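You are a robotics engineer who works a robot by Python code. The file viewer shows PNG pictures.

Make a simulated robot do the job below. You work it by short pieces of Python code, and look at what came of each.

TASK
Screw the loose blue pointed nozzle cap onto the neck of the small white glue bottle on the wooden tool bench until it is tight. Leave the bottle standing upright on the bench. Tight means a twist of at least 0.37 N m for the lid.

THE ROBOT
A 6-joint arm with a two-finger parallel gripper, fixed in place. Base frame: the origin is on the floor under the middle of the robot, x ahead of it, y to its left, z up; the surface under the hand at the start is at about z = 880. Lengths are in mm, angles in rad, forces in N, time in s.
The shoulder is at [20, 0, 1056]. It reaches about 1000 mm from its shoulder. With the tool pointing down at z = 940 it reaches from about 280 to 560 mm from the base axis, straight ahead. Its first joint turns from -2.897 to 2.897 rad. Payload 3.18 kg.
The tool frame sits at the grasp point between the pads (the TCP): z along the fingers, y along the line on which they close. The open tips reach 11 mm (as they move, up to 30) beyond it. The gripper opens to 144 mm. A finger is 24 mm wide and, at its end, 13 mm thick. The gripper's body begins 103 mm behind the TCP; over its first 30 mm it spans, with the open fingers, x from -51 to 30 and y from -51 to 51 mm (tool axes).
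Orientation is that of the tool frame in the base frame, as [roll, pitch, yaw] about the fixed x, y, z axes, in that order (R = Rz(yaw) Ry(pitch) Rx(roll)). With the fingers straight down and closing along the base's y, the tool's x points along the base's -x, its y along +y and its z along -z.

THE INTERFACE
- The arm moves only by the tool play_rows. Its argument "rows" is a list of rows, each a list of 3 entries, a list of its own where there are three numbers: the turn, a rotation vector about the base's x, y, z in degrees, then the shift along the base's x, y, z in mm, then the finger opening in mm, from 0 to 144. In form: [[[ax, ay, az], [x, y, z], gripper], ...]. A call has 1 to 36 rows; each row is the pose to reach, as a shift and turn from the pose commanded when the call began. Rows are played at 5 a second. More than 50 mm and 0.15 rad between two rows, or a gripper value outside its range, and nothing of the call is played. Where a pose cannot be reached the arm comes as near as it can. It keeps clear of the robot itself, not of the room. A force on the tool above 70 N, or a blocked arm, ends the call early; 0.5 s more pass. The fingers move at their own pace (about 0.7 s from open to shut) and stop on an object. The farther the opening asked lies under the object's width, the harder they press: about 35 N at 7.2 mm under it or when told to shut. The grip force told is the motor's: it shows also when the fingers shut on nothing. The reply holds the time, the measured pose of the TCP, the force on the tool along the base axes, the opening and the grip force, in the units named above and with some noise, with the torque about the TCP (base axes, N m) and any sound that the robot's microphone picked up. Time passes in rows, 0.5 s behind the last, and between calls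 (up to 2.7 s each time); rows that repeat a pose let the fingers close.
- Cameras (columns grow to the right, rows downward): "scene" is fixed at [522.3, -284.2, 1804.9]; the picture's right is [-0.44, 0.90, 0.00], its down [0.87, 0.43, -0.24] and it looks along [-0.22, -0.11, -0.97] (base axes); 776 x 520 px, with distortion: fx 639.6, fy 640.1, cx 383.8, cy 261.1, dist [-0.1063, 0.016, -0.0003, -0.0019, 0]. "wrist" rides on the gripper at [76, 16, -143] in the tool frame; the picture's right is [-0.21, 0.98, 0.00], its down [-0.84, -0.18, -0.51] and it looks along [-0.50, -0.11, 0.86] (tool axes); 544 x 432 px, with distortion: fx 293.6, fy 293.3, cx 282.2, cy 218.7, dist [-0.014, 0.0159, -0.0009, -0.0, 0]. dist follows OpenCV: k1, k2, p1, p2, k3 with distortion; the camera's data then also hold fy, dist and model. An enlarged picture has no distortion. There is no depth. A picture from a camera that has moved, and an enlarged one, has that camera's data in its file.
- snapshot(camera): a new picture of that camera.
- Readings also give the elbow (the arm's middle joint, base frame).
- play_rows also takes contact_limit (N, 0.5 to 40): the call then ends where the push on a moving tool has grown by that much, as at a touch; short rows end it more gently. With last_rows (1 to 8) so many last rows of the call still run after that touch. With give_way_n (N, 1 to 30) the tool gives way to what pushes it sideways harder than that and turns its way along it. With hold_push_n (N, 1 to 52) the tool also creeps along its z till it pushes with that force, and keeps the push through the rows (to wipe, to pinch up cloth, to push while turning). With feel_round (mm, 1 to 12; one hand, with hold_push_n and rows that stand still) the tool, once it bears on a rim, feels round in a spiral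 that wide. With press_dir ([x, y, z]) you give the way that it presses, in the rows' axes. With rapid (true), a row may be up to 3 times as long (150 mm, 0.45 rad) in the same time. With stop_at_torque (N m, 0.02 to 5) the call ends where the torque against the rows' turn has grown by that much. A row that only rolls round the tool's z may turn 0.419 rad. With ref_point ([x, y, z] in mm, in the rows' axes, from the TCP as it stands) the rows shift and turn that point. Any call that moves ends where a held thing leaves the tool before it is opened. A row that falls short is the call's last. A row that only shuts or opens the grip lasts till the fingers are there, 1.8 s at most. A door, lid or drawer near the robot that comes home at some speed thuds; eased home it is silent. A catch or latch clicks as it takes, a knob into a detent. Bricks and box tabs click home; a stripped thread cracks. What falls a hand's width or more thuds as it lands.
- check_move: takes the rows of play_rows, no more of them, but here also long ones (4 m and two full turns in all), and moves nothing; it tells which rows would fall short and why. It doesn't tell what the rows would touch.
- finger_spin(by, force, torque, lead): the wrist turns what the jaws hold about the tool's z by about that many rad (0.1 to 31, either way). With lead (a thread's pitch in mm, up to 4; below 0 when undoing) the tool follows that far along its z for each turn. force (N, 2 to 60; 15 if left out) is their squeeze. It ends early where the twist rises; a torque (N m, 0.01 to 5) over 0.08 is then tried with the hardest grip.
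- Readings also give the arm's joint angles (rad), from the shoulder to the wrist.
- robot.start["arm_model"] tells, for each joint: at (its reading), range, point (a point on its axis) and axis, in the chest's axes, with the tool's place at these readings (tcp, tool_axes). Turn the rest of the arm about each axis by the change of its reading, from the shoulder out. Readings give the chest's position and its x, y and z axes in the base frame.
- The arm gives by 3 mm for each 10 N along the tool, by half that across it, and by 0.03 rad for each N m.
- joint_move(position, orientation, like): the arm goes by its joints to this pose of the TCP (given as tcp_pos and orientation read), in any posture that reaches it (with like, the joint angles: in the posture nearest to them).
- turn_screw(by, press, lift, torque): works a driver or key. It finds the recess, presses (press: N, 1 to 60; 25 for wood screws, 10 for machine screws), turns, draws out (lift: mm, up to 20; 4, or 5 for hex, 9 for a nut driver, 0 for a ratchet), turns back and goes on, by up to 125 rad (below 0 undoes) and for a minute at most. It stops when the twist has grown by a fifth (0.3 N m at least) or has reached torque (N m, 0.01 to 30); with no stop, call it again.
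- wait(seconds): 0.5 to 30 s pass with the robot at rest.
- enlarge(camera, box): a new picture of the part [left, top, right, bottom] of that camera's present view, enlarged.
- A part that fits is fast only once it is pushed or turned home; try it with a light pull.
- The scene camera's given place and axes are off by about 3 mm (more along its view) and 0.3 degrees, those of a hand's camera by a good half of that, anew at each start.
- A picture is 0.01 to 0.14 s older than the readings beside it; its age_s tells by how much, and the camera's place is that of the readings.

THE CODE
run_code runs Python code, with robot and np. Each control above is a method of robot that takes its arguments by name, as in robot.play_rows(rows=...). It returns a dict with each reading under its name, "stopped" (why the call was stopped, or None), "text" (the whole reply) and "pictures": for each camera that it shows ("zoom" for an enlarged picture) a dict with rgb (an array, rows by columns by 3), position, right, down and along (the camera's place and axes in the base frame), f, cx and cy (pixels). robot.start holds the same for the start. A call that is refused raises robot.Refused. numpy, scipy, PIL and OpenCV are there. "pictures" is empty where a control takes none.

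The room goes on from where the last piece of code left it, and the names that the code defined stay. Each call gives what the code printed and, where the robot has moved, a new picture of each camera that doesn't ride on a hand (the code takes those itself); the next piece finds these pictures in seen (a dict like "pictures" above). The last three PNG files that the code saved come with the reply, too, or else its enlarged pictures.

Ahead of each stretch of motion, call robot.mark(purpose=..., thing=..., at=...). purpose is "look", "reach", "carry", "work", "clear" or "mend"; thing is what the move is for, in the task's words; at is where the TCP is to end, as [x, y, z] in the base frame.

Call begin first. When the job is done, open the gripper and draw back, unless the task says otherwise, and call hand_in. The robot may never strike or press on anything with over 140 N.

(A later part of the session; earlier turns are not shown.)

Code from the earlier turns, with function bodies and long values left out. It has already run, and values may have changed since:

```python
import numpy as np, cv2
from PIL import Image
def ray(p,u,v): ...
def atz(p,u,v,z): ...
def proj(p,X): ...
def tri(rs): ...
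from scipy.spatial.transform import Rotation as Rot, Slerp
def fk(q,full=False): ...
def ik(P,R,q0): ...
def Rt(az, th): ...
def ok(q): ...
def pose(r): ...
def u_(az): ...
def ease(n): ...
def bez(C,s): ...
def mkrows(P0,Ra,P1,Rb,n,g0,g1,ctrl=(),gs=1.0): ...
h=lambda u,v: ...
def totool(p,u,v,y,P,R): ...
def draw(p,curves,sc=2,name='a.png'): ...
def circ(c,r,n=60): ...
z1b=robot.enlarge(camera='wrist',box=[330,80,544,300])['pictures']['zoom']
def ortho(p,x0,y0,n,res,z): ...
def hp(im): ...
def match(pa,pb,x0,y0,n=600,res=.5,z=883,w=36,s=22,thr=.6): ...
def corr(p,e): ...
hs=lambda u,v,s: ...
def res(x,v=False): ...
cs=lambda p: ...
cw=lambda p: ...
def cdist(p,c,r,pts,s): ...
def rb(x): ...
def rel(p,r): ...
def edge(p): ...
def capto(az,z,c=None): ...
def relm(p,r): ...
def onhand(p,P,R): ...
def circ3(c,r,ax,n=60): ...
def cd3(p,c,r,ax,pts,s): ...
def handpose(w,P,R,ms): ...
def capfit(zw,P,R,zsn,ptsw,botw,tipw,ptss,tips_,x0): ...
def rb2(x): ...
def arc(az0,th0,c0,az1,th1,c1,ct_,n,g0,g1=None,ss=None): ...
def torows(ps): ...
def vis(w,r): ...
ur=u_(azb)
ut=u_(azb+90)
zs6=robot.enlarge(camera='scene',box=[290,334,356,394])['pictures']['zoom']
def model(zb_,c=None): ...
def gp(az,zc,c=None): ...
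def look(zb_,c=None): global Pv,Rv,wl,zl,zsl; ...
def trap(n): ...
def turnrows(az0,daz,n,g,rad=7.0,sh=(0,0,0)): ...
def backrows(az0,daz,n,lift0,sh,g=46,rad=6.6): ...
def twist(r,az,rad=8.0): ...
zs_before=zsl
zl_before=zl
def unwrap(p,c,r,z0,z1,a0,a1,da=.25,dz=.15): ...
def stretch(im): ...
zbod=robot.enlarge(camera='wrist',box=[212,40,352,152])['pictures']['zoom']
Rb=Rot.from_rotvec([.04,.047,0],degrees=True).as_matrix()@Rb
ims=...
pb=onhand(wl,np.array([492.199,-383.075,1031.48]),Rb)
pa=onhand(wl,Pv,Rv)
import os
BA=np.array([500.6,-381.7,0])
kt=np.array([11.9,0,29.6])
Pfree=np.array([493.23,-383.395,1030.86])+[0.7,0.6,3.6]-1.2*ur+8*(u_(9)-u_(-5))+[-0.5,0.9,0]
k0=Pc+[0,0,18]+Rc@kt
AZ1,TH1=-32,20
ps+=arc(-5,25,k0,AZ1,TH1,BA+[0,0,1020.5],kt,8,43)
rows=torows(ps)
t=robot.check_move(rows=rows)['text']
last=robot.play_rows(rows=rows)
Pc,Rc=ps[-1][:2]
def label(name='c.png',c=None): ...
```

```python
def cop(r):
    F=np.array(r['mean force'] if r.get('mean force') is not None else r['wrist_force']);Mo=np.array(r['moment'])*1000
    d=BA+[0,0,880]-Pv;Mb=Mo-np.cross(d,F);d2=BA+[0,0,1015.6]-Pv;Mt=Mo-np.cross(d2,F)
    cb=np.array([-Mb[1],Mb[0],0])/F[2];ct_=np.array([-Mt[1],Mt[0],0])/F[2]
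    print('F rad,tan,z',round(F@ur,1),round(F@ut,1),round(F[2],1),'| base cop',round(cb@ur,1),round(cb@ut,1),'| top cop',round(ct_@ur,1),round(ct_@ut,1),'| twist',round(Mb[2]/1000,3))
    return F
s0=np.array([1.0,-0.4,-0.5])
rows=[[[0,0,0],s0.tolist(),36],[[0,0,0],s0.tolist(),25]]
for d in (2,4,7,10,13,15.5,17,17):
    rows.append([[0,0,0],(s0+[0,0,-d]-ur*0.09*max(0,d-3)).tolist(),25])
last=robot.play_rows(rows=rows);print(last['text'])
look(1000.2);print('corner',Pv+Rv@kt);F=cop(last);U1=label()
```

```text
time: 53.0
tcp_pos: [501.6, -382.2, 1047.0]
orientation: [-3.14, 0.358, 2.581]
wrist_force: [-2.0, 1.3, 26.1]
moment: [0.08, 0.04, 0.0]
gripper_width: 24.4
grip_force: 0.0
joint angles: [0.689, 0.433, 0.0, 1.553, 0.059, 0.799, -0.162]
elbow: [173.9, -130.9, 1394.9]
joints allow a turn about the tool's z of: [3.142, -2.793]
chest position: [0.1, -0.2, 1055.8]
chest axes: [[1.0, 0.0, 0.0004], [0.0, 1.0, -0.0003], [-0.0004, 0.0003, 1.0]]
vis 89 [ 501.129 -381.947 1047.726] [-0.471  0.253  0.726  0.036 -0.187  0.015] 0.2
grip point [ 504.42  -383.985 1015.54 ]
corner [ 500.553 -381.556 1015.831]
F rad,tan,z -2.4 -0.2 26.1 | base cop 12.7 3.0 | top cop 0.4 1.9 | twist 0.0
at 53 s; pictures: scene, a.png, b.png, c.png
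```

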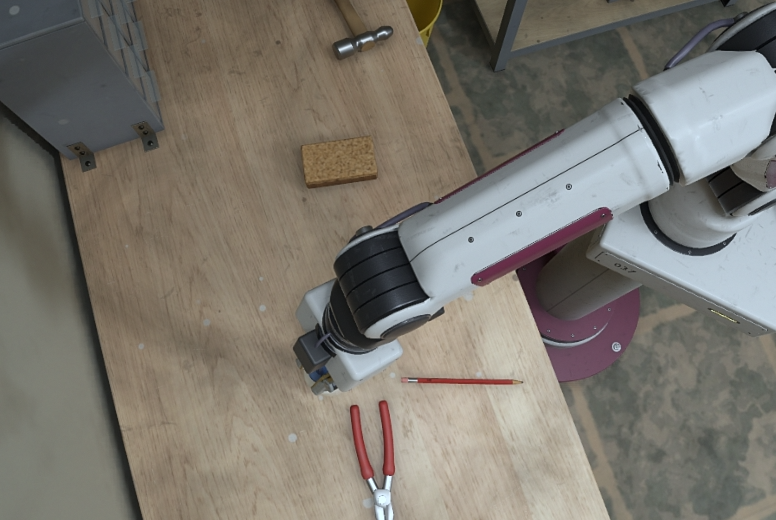

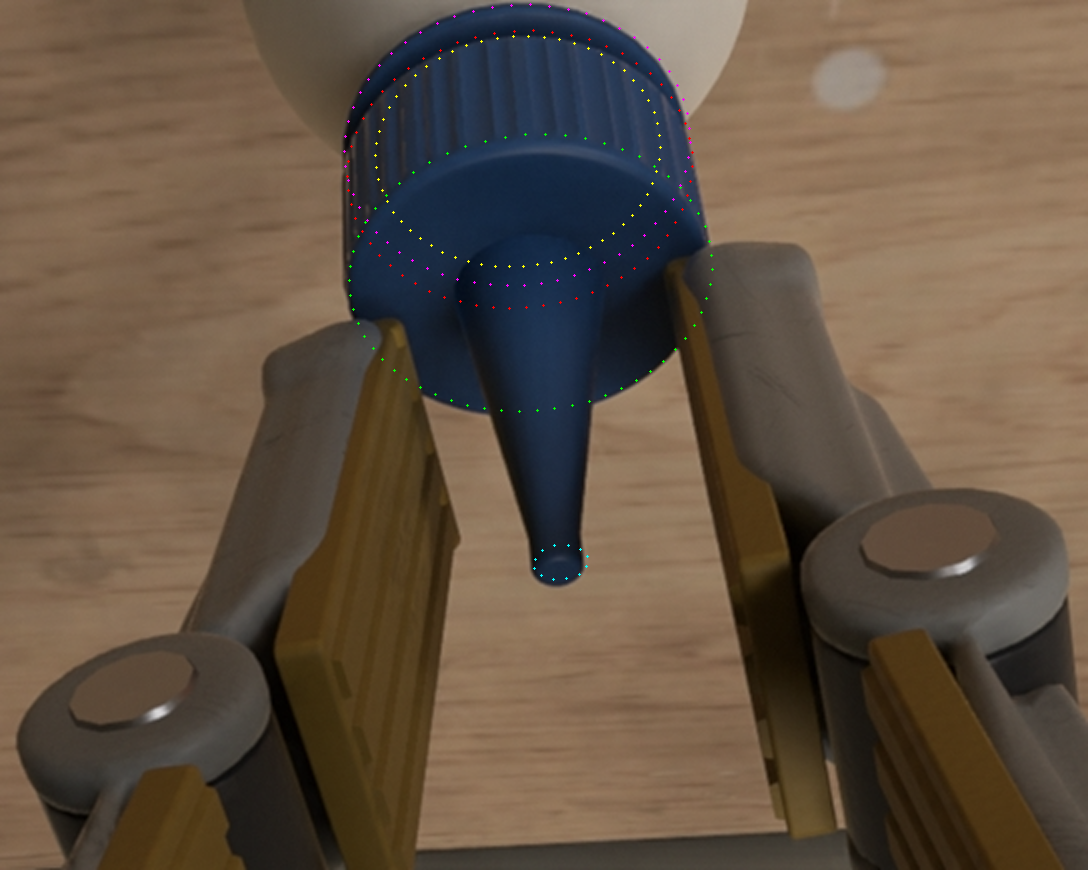

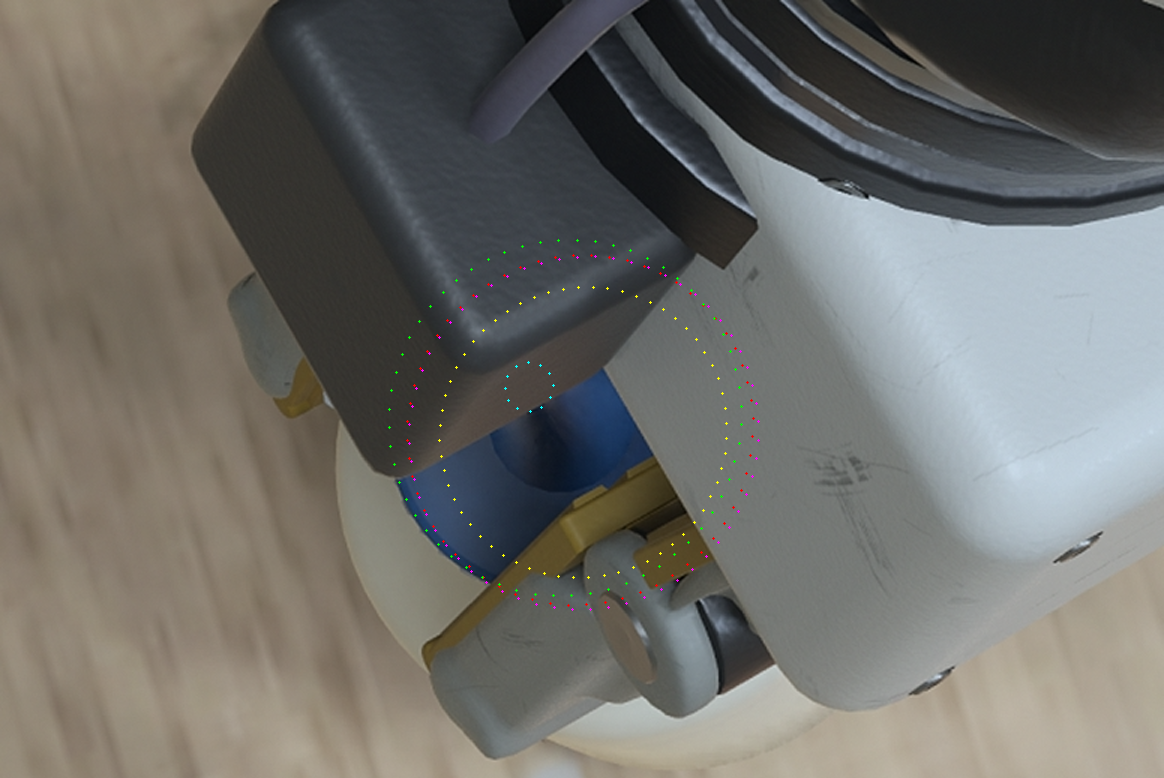

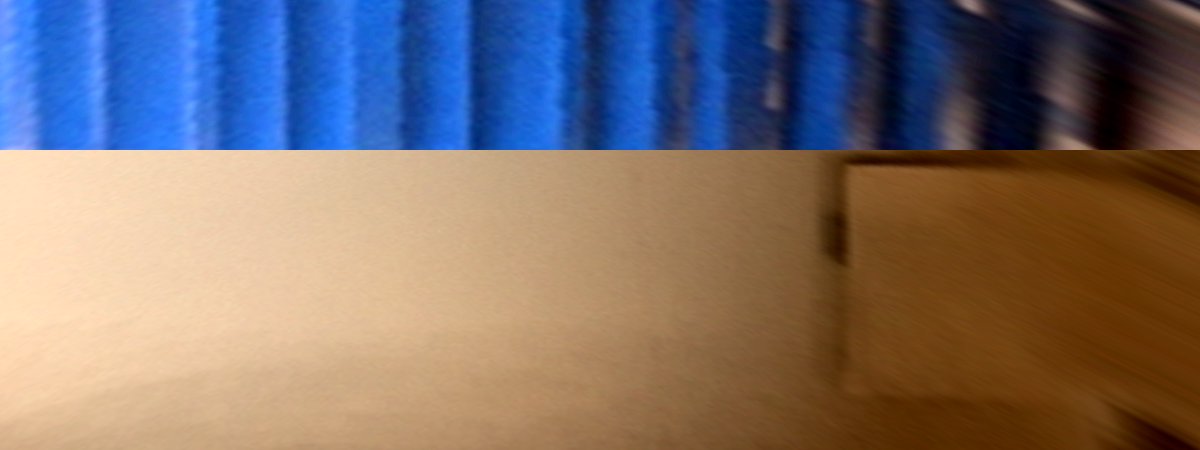

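```python
S=np.array([0,0,-17.0])-2.4*ur
rows=[[[0,0,0],(S*s).tolist(),25] for s in (.15,.4,.65,.85,1)]
last=robot.play_rows(rows=rows);print(last['text'])
look(1000.2);print('corner',Pv+Rv@kt);F=cop(last);U2=label()
```

```text
time: 54.4
tcp_pos: [501.2, -381.8, 1046.7]
orientation: [-3.137, 0.379, 2.581]
wrist_force: [-1.5, 1.1, 56.1]
moment: [0.1, 0.02, 0.02]
gripper_width: 24.9
grip_force: 1.8
joint angles: [0.689, 0.422, 0.0, 1.578, 0.063, 0.766, -0.166]
elbow: [171.3, -123.0, 1398.3]
joints allow a turn about the tool's z of: [3.142, -2.793]
chest position: [-0.1, 0.4, 1057.1]
chest axes: [[1.0, 0.0, 0.0008], [0.0, 1.0, -0.0006], [-0.0008, 0.0006, 1.0]]
vis 92 [ 500.706 -381.24  1047.229] [-0.494  0.56   0.529  0.051 -0.176  0.048] 0.19
grip point [ 504.514 -383.705 1015.13 ]
corner [ 500.644 -381.271 1015.327]
F rad,tan,z -1.9 -0.1 56.1 | base cop 4.0 1.8 | top cop -0.5 1.6 | twist 0.021
at 54 s; pictures: scene, a.png, b.png, c.png
```

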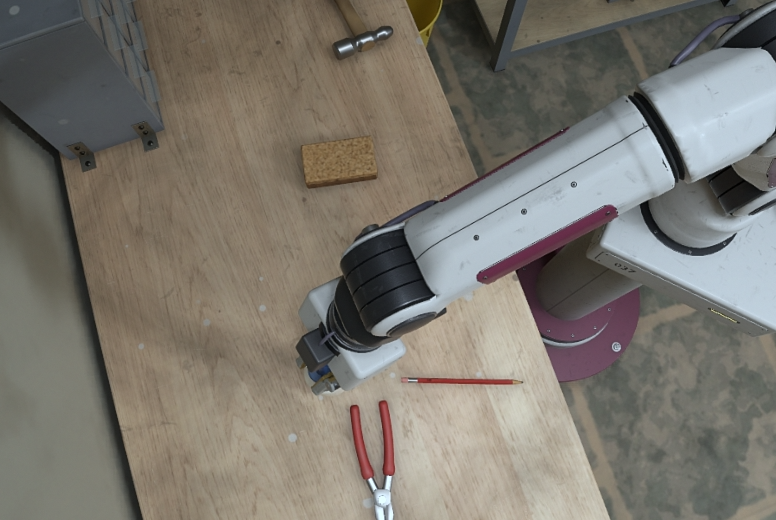

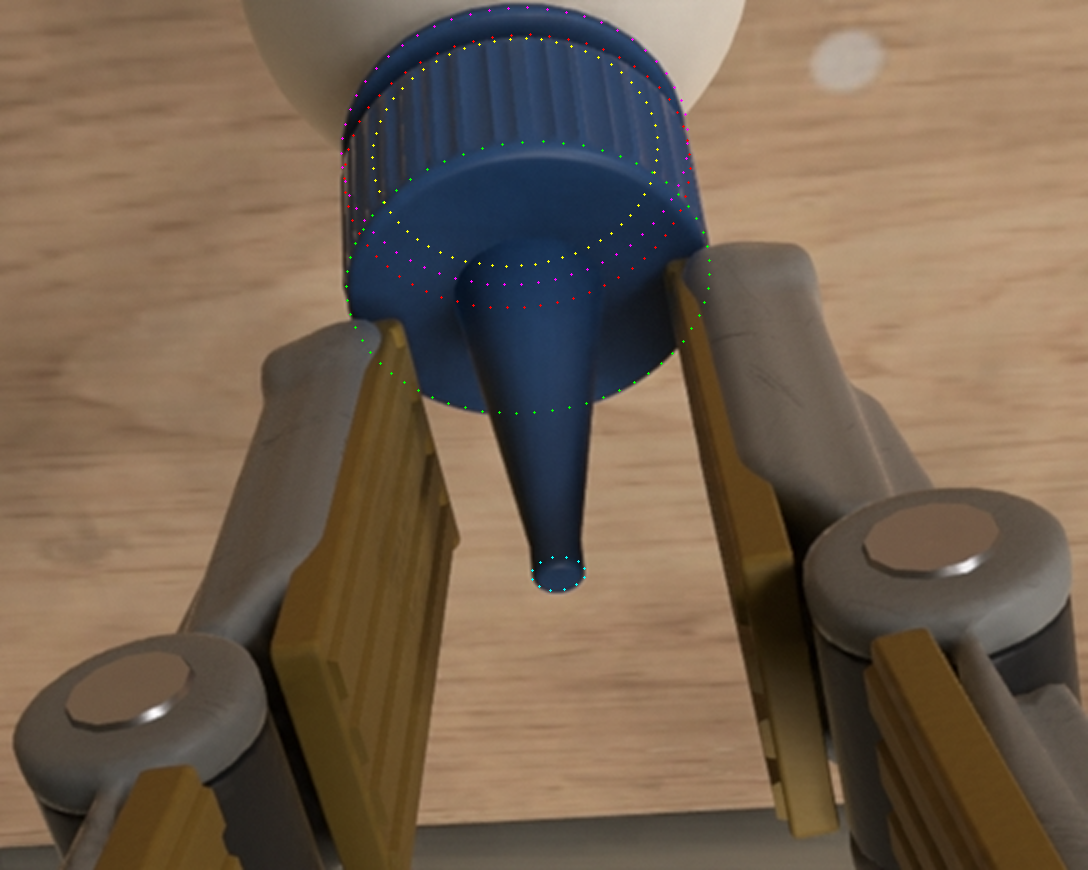

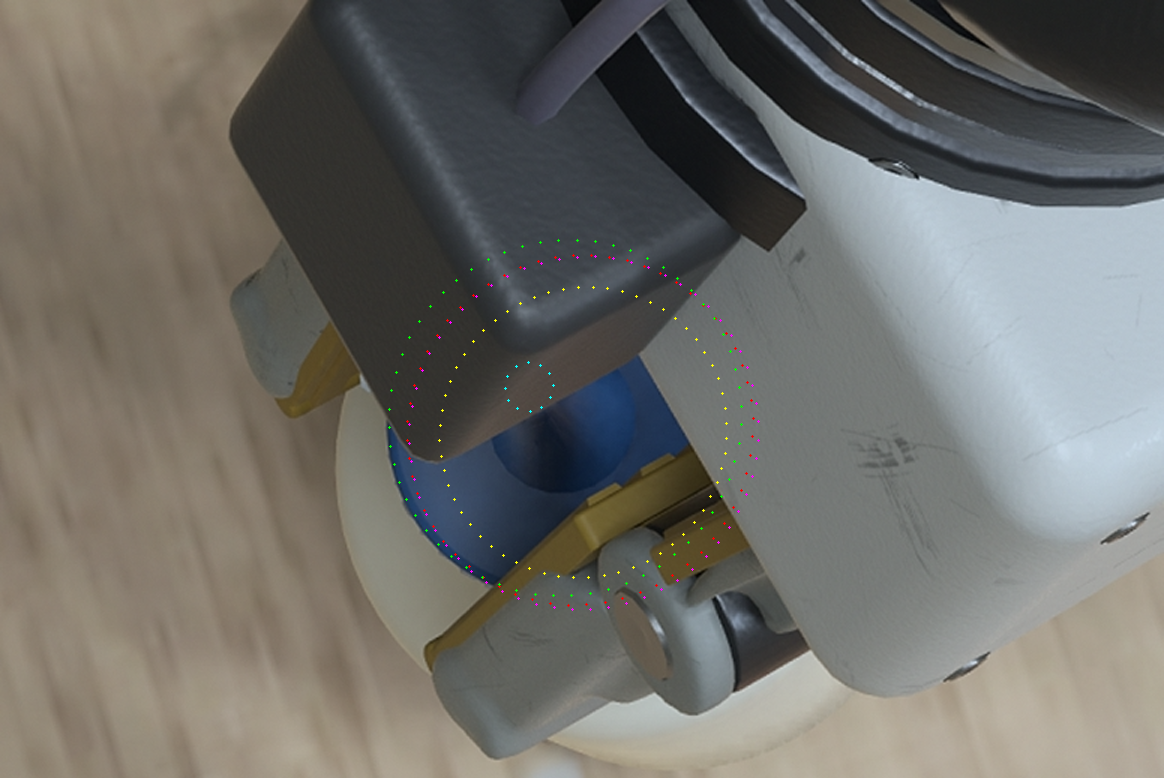

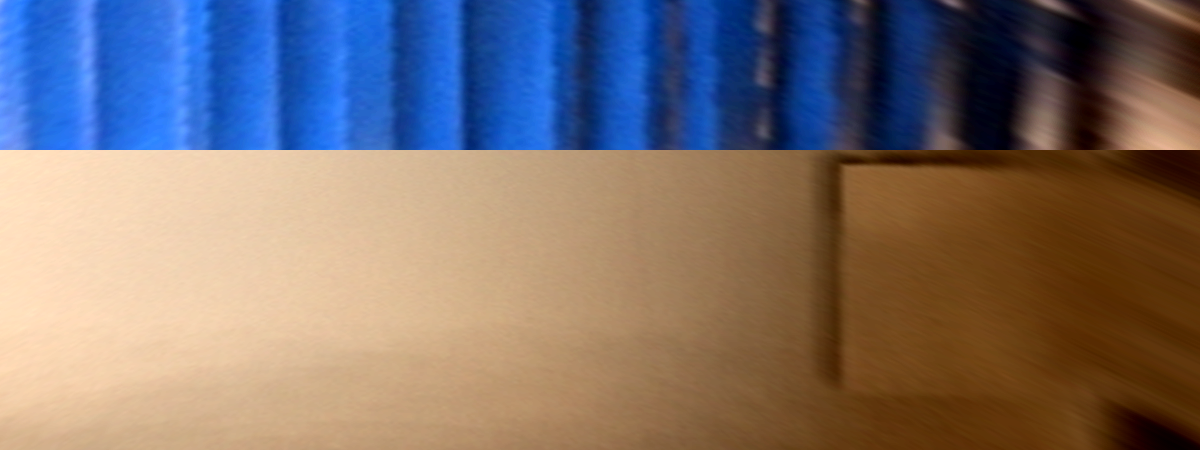

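```python
S=np.array([0,0,-2.5])-0.5*ur
rows=[[[0,0,-9*float(s)],(S*min(1,3*s)).tolist(),25] for s in trap(8)]
robot.mark(purpose='work',thing='blue nozzle cap',at=[501,-381.8,1046.7])
last=robot.play_rows(rows=rows,stop_at_torque=0.45);print(last['text'])
look(1000.2);print('corner',Pv+Rv@kt);F=cop(last);U3=label()
Image.fromarray(np.vstack([U2,U3])).save('c.png')
```

```text
time: 58.1
tcp_pos: [502.6, -382.1, 1047.8]
orientation: [-3.139, 0.384, 2.442]
wrist_force: [-1.2, 1.3, 61.6]
moment: [0.02, 0.08, 0.39]
gripper_width: 25.3
grip_force: 3.4
joint angles: [0.663, 0.419, 0.0, 1.587, -0.021, 0.754, 0.047]
elbow: [173.8, -120.0, 1396.7]
joints allow a turn about the tool's z of: [2.793, -2.967]
chest position: [-0.2, 0.4, 1057.1]
chest axes: [[1.0, 0.0, 0.0008], [0.0, 1.0, -0.0007], [-0.0008, 0.0007, 1.0]]
vis 90 [ 501.258 -381.154 1047.408] [-1.342  0.946 -0.392  0.034 -0.18   0.112] 0.19
grip point [ 504.853 -384.17  1015.331]
corner [ 501.351 -381.229 1015.505]
F rad,tan,z -1.7 0.3 61.6 | base cop 3.7 -0.5 | top cop -0.1 0.1 | twist 0.392
at 58 s; pictures: scene, a.png, b.png, c.png
```

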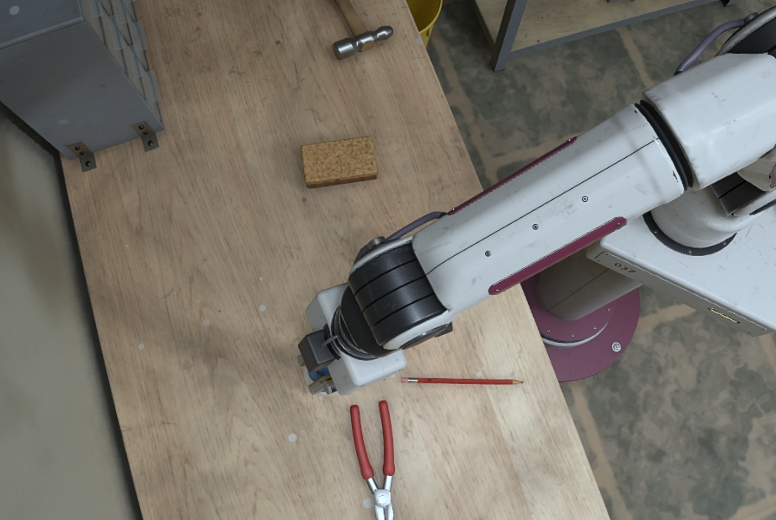

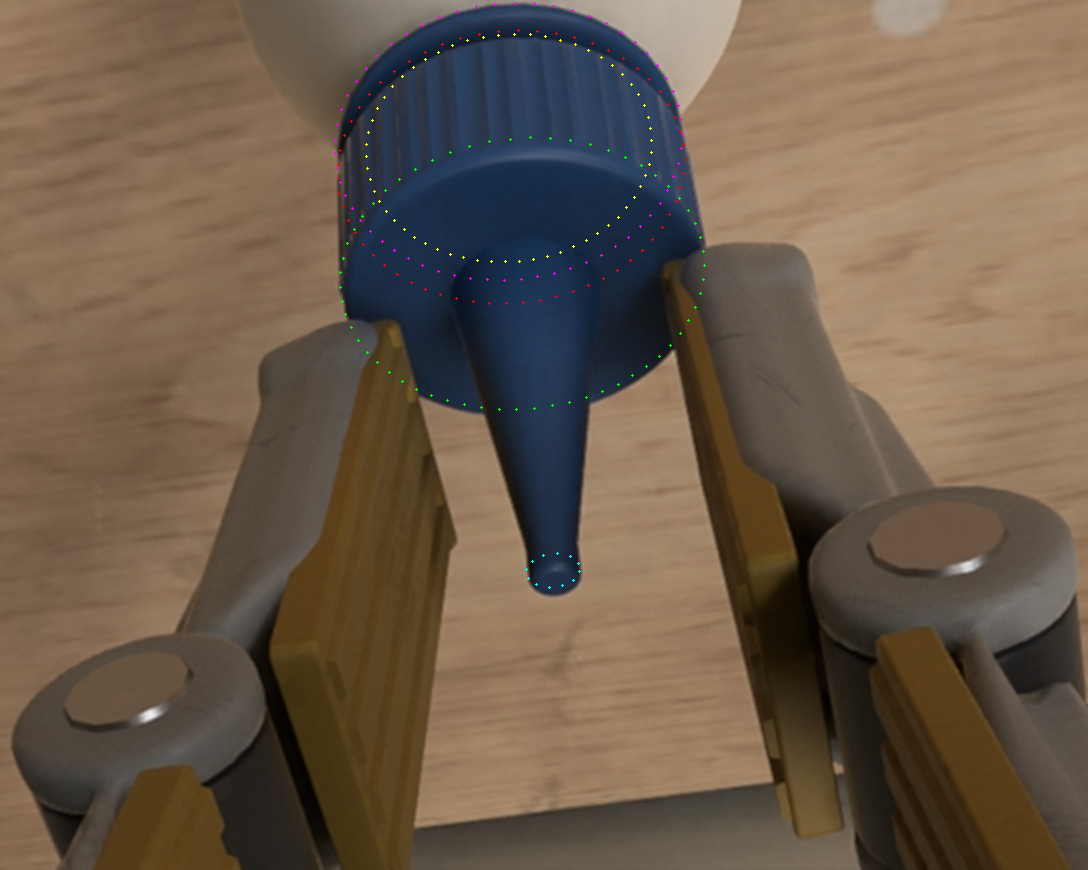

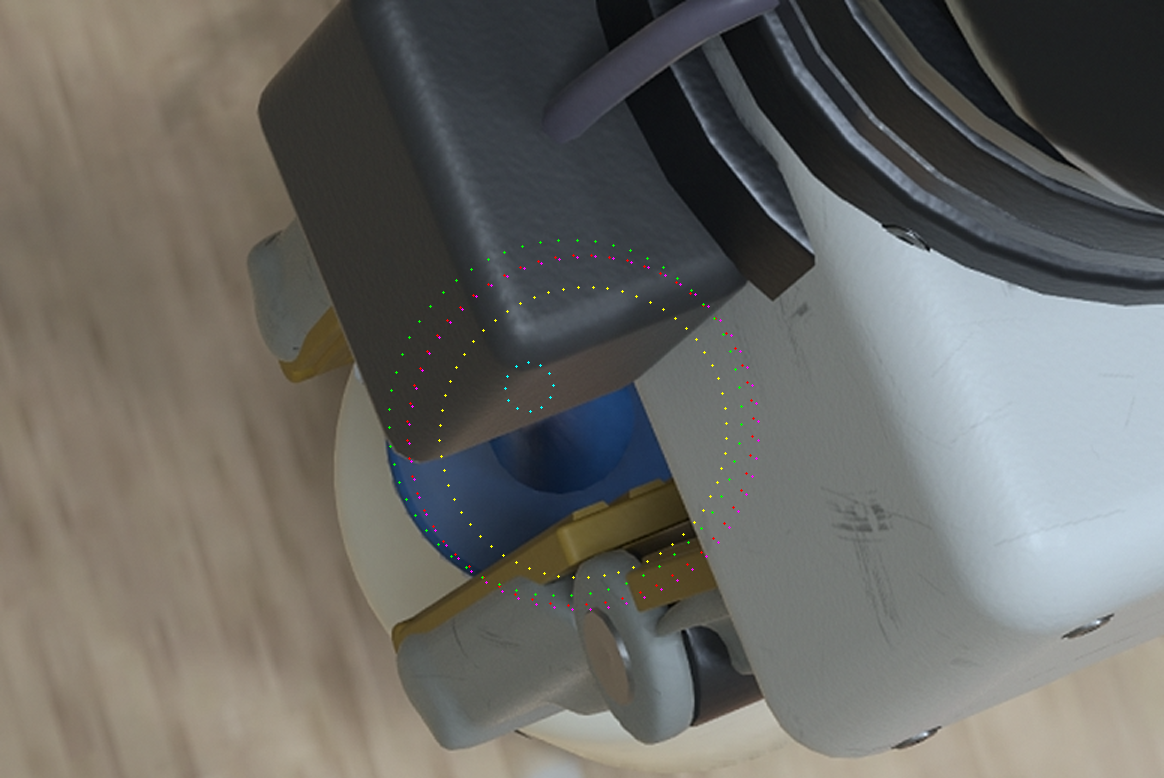

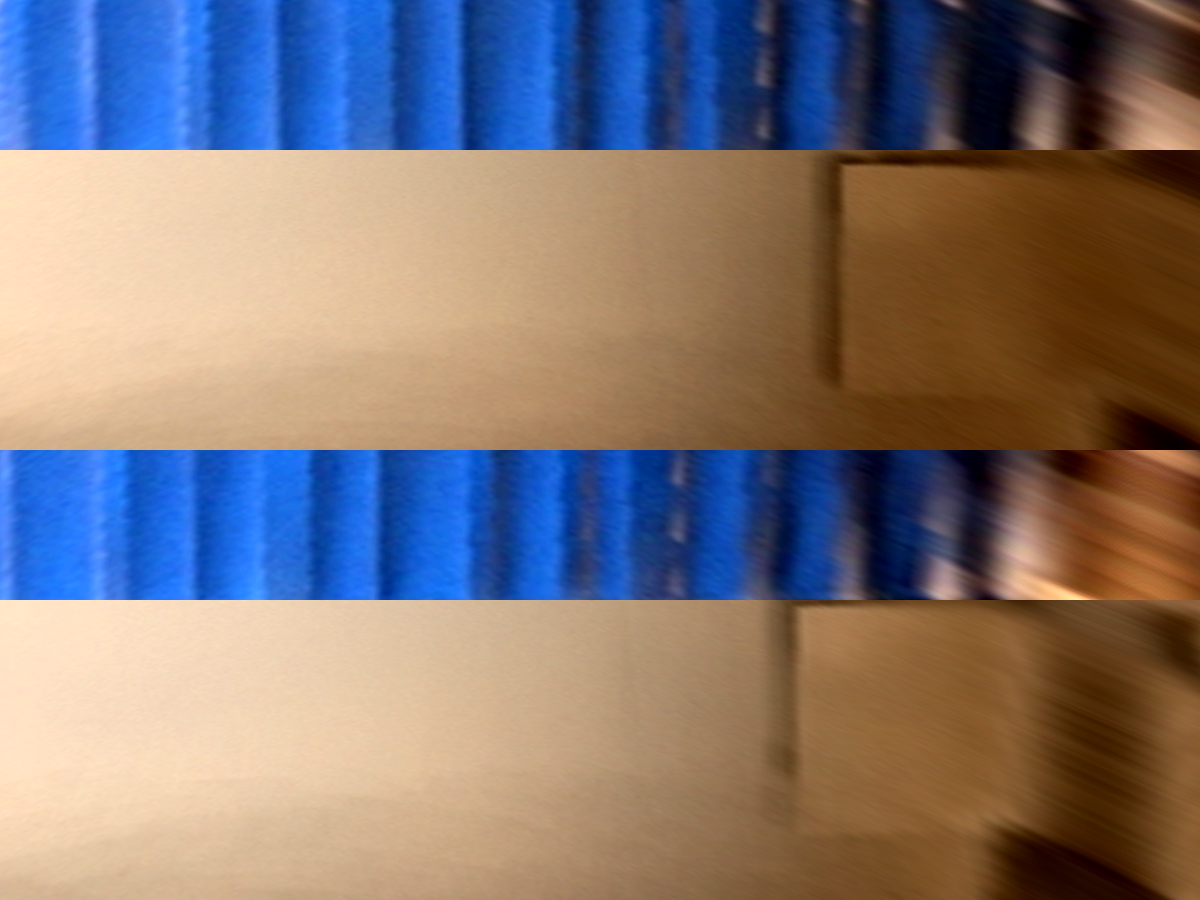

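```python
S=np.array([0,0,-0.8])-0.3*ur-0.3*ut
rows=[[[0,0,-10*float(s)],(S*s).tolist(),25] for s in trap(6)]
last=robot.play_rows(rows=rows,stop_at_torque=0.11);print(last['text'])
look(1000.2);print('corner',Pv+Rv@kt);F=cop(last);U4=label()
Image.fromarray(np.vstack([U3,U4])).save('c.png')
```

```text
time: 59.8
tcp_pos: [503.0, -382.1, 1047.8]
orientation: [3.136, 0.387, 2.263]
wrist_force: [-0.7, -0.4, 59.9]
moment: [-0.15, 0.14, 0.44]
gripper_width: 25.3
grip_force: 2.6
joint angles: [0.632, 0.424, 0.0, 1.581, -0.127, 0.764, 0.321]
elbow: [181.8, -116.8, 1400.4]
joints allow a turn about the tool's z of: [2.618, -3.316]
chest position: [-0.1, 0.4, 1057.1]
chest axes: [[1.0, 0.0, 0.0008], [0.0, 1.0, -0.0006], [-0.0008, 0.0006, 1.0]]
vis 95 [ 501.619 -381.214 1047.394] [-1.381  0.886 -0.406 -0.067 -0.174  0.057] 0.21
grip point [ 504.87  -384.773 1015.336]
corner [ 501.94  -381.262 1015.493]
F rad,tan,z -0.3 -0.7 59.9 | base cop 1.1 -0.3 | top cop 0.4 -2.0 | twist 0.44
at 60 s; pictures: scene, a.png, b.png, c.png
```

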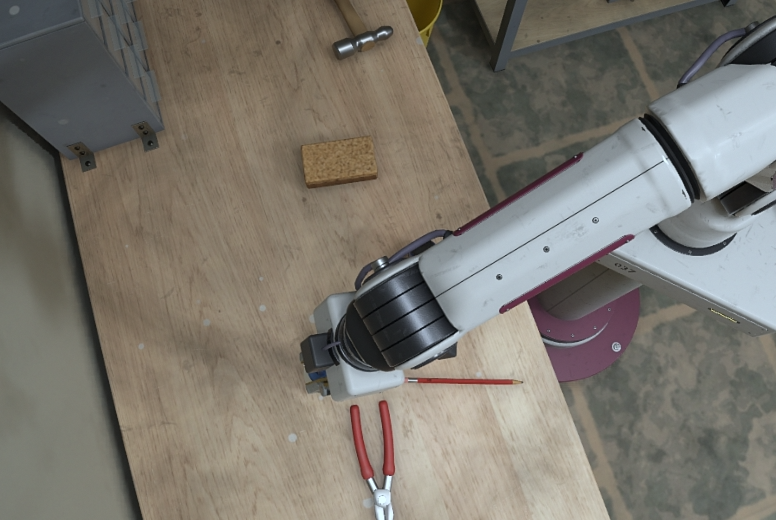

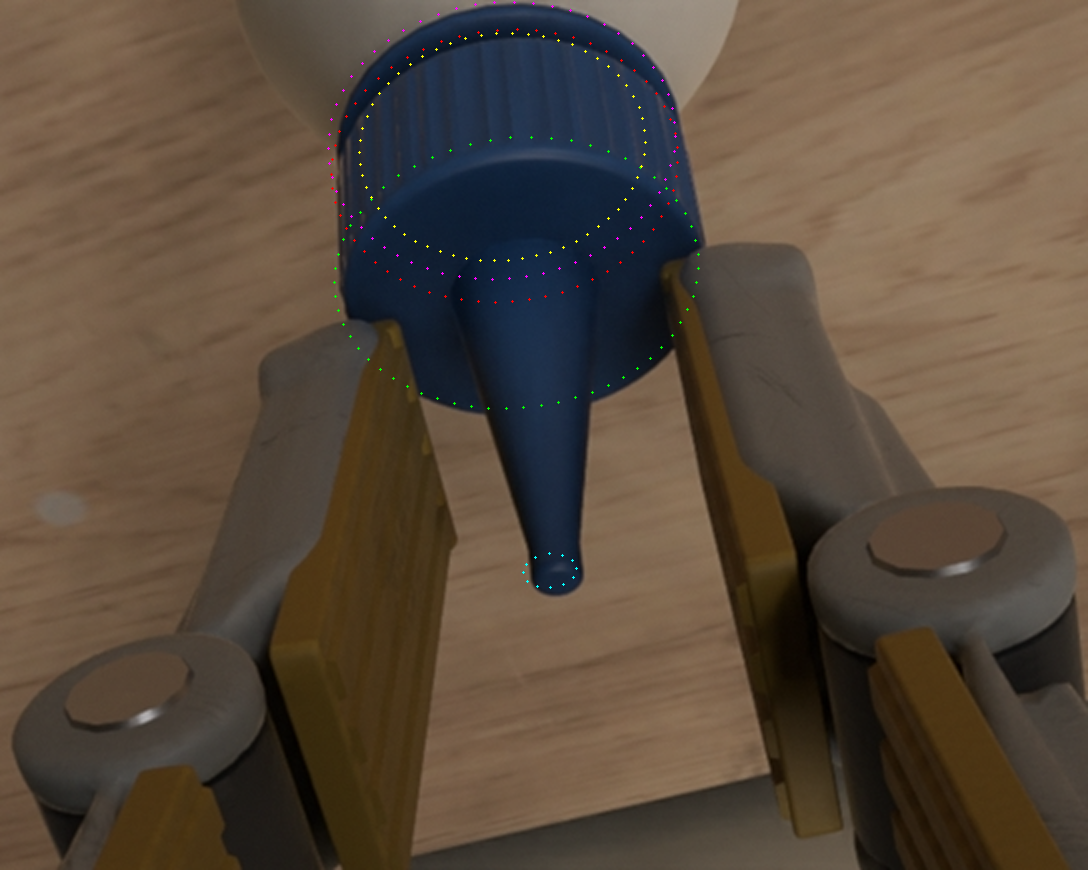

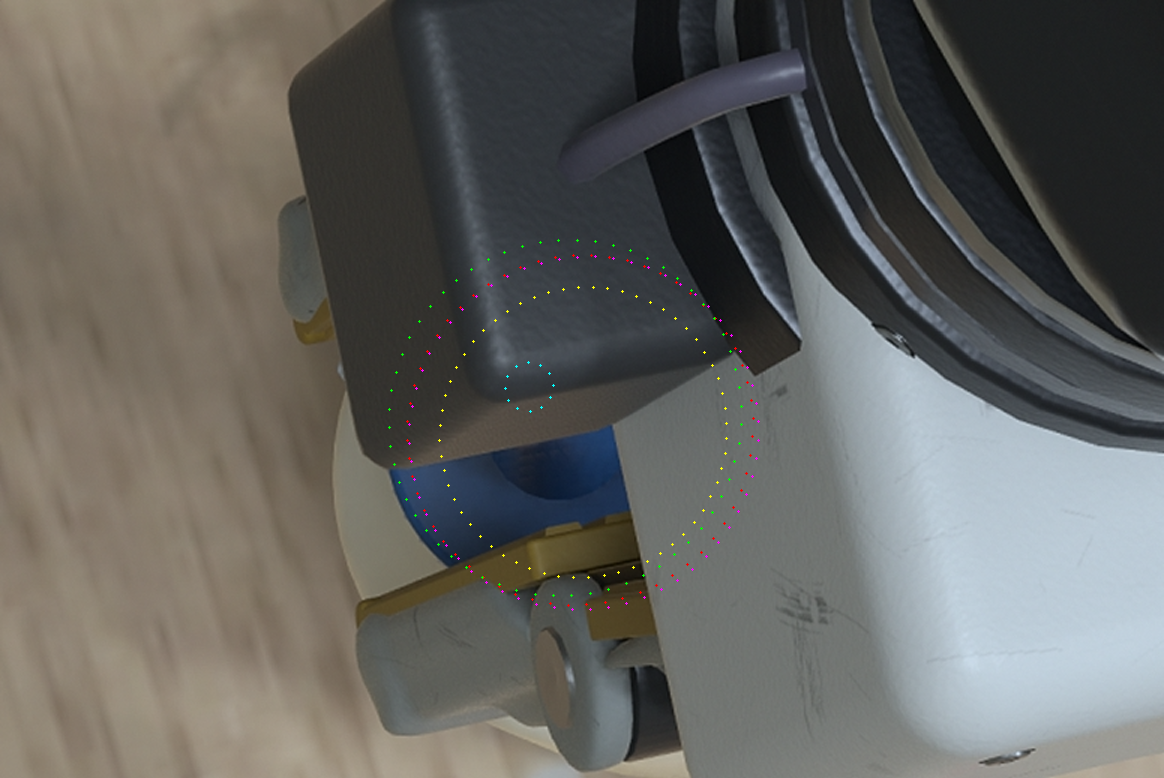

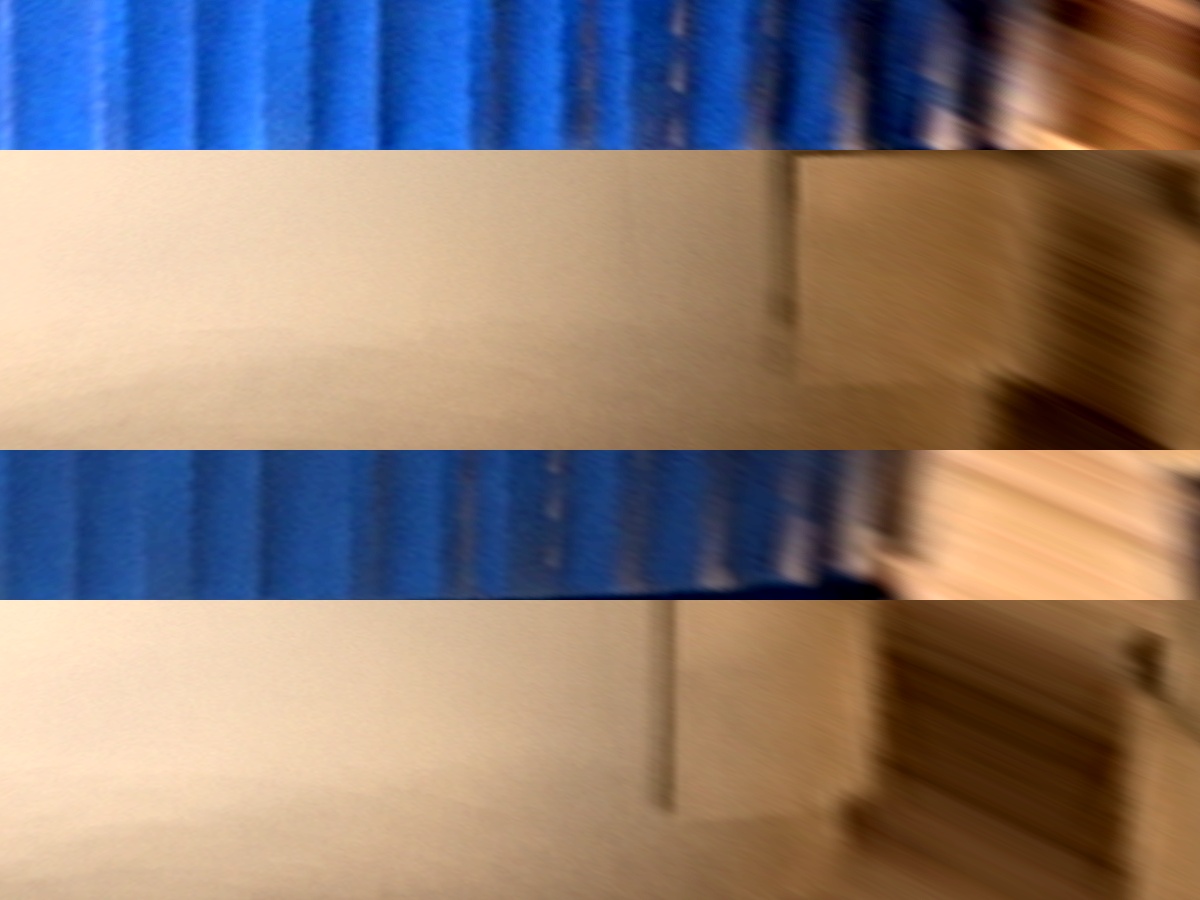

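```python
for i in range(3):
    r=robot.wait(seconds=0.5);print(r['moment'],r['wrist_force'],r.get('mean force'))
print(r['text'])
```

```text
[-0.1, 0.14, 0.33] [-1.1, 0.7, 60.3] [-1.3, -0.32, 60.0]
[-0.12, 0.17, 0.29] [-1.5, -0.1, 58.8] [-0.74, -0.28, 60.01]
[-0.08, 0.13, 0.17] [-2.1, 0.0, 60.1] [-0.58, -0.11, 59.54]
time: 61.3
tcp_pos: [502.9, -382.1, 1047.8]
orientation: [3.137, 0.387, 2.254]
wrist_force: [-2.1, 0.0, 60.1]
mean force: [-0.58, -0.11, 59.54]
moment: [-0.08, 0.13, 0.17]
gripper_width: 25.3
grip_force: 1.8
joint angles: [0.632, 0.424, 0.0, 1.58, -0.129, 0.766, 0.33]
elbow: [181.8, -116.8, 1400.4]
chest position: [-0.2, 0.4, 1057.1]
chest axes: [[1.0, 0.0, 0.0008], [0.0, 1.0, -0.0006], [-0.0008, 0.0006, 1.0]]
at 61 s; pictures: scene
```

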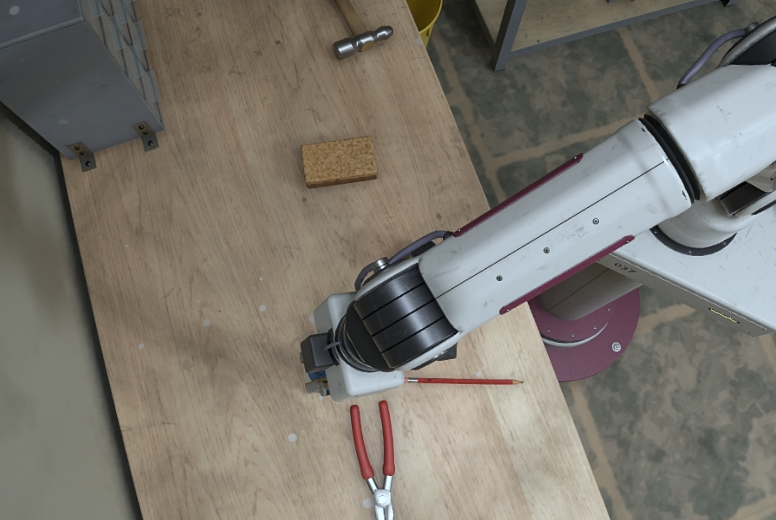

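```python
U=np.array([0,0,34.5])+4.4*ur+0.3*ut
rows=[[[0,0,0],(U*s).tolist(),25] for s in (.1,.3,.55,.8,1.0)]
rows.append([[0,0,0],(U+[0,0,7]).tolist(),25])
A=U+[0,0,7];E=U+[0,0,62]-105*u_(-51)
for s in (.07,.18,.33,.5,.67,.82,.94,1):
    rows.append([[0,0,0],bez([A,A+[0,0,42]-12*u_(-51),E],s).tolist(),float(25+65*min(1,2.5*s))])
t=robot.check_move(rows=rows)['text'];print(t);assert 'every row' in t
robot.mark(purpose='clear',thing='blue nozzle cap',at=(np.array([502.5,-382,1047.8])+E-U).tolist())
last=robot.play_rows(rows=rows);print(last['text'])
zsl=robot.enlarge(camera='scene',box=[290,337,356,397])['pictures']['zoom']
wl=robot.snapshot(camera='wrist')['pictures']['wrist']
Pv,Rv=vis(wl,last)
BA=np.array([501.9,-381.9,0])
uv=proj(onhand(wl,Pv,Rv),BA+[0,0,975])[0]
zl=robot.enlarge(camera='wrist',box=[int(uv[0]-95),int(uv[1]-72),int(uv[0]+95),int(uv[1]+80)])['pictures']['zoom']
draw(onhand(zl,Pv,Rv),model(1000.2)+[circ(BA+[0,0,883],28.2)],2,'a.png');draw(cs(zsl),model(1000.2),1.5,'b.png')
```

```text
every row is in reach
time: 64.7
tcp_pos: [437.6, -302.3, 1111.1]
orientation: [-3.139, 0.35, 2.252]
wrist_force: [0.1, 0.5, -0.2]
moment: [-0.01, 0.01, 0.01]
gripper_width: 90.0
grip_force: 0.1
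joint angles: [0.569, 0.157, 0.0, 1.761, -0.141, 0.897, 0.393]
elbow: [105.1, -53.5, 1438.9]
joints allow a turn about the tool's z of: [2.618, -3.316]
chest position: [0.1, 0.2, 1056.7]
chest axes: [[1.0, 0.0, 0.0], [0.0, 1.0, 0.0], [0.0, 0.0, 1.0]]
vis 104 [ 436.843 -300.997 1111.212] [-0.757  1.303  0.112 -0.009 -0.19   0.053] 0.27
at 65 s; pictures: scene, a.png, b.png
```

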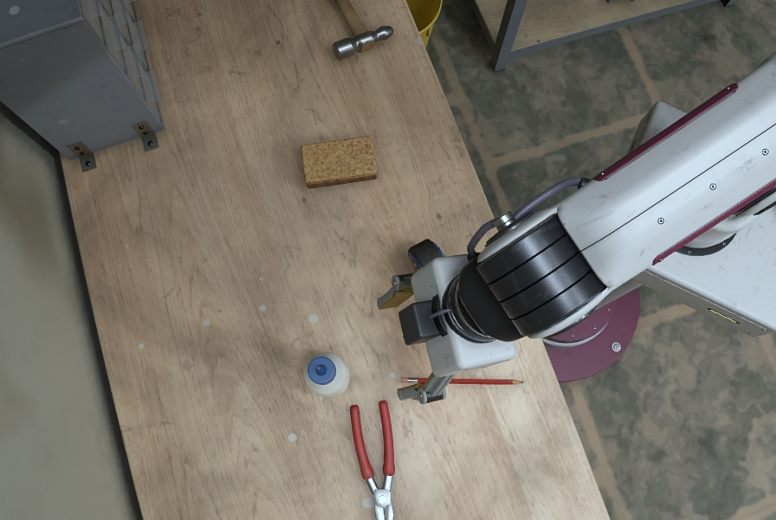

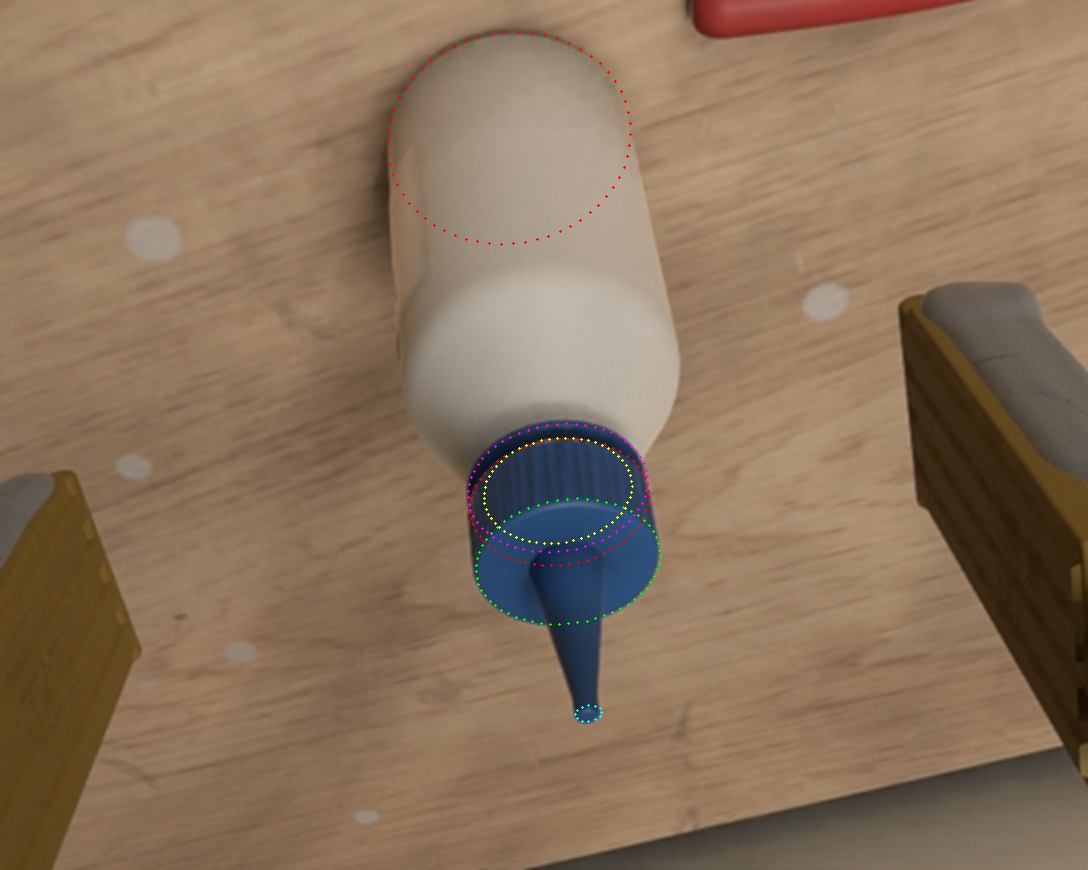

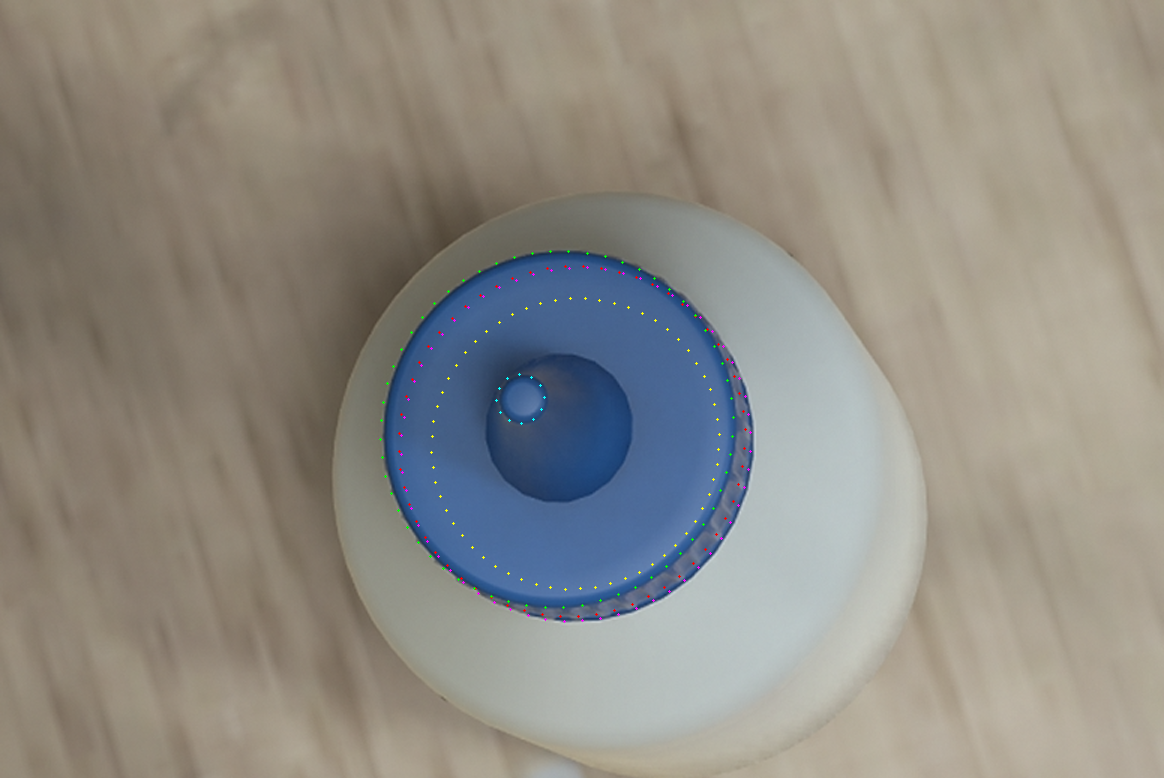

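```python
BA=np.array([501.85,-381.85,0])
def zoomat(X,hw):
    uv=proj(onhand(wl,Pv,Rv),X)[0]
    return onhand(robot.enlarge(camera='wrist',box=[int(uv[0]-hw),int(uv[1]-hw*.8),int(uv[0]+hw),int(uv[1]+hw*.8)])['pictures']['zoom'],Pv,Rv)
U5=np.vstack([stretch(unwrap(zoomat(BA+[0,0,1008],45),BA,16.8,1002,1014,100,220,da=.1,dz=.08)),stretch(unwrap(zoomat(BA+[0,0,915],55),BA,28.2,895,955,100,220,da=.1,dz=.2))])
Image.fromarray(np.vstack([U2[:280],U3[:280],U5[:280]])).save('c.png')
```

```text
at 65 s; pictures: c.png
```

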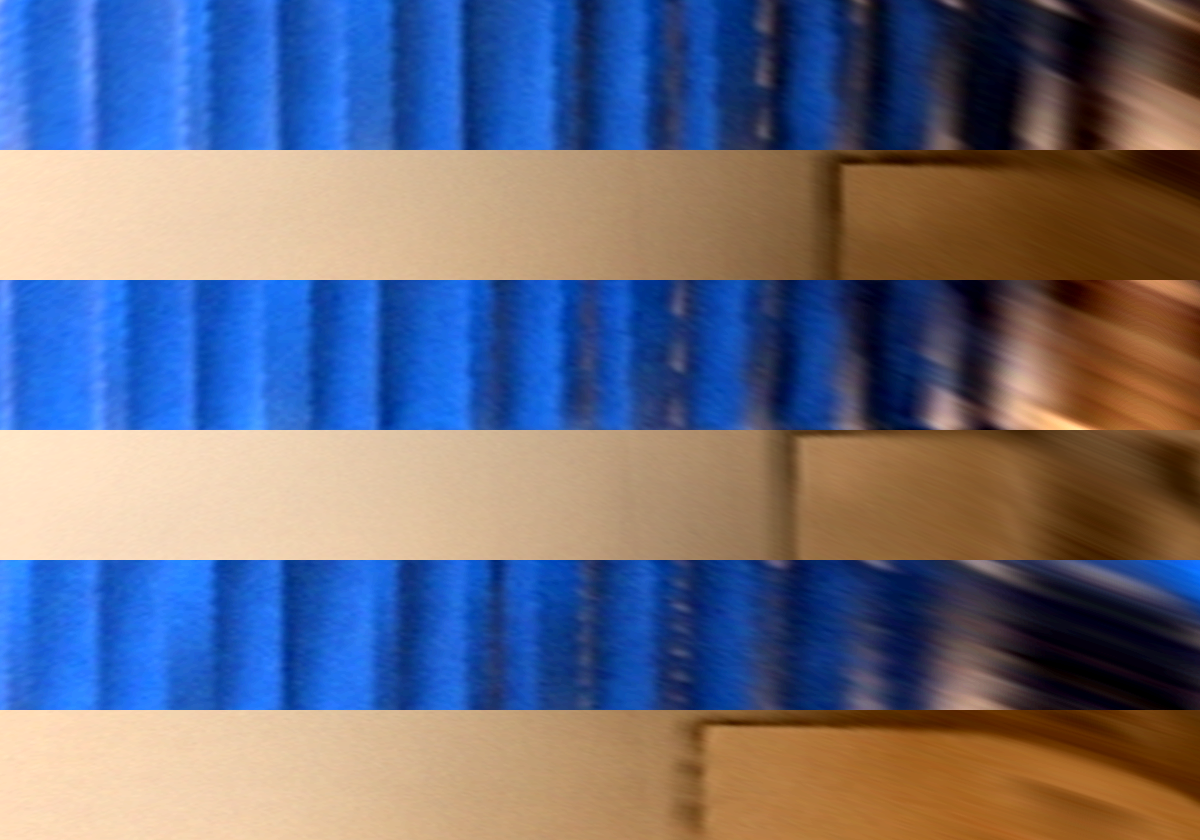

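Request:
hand_in()

```text
Handed in.
```

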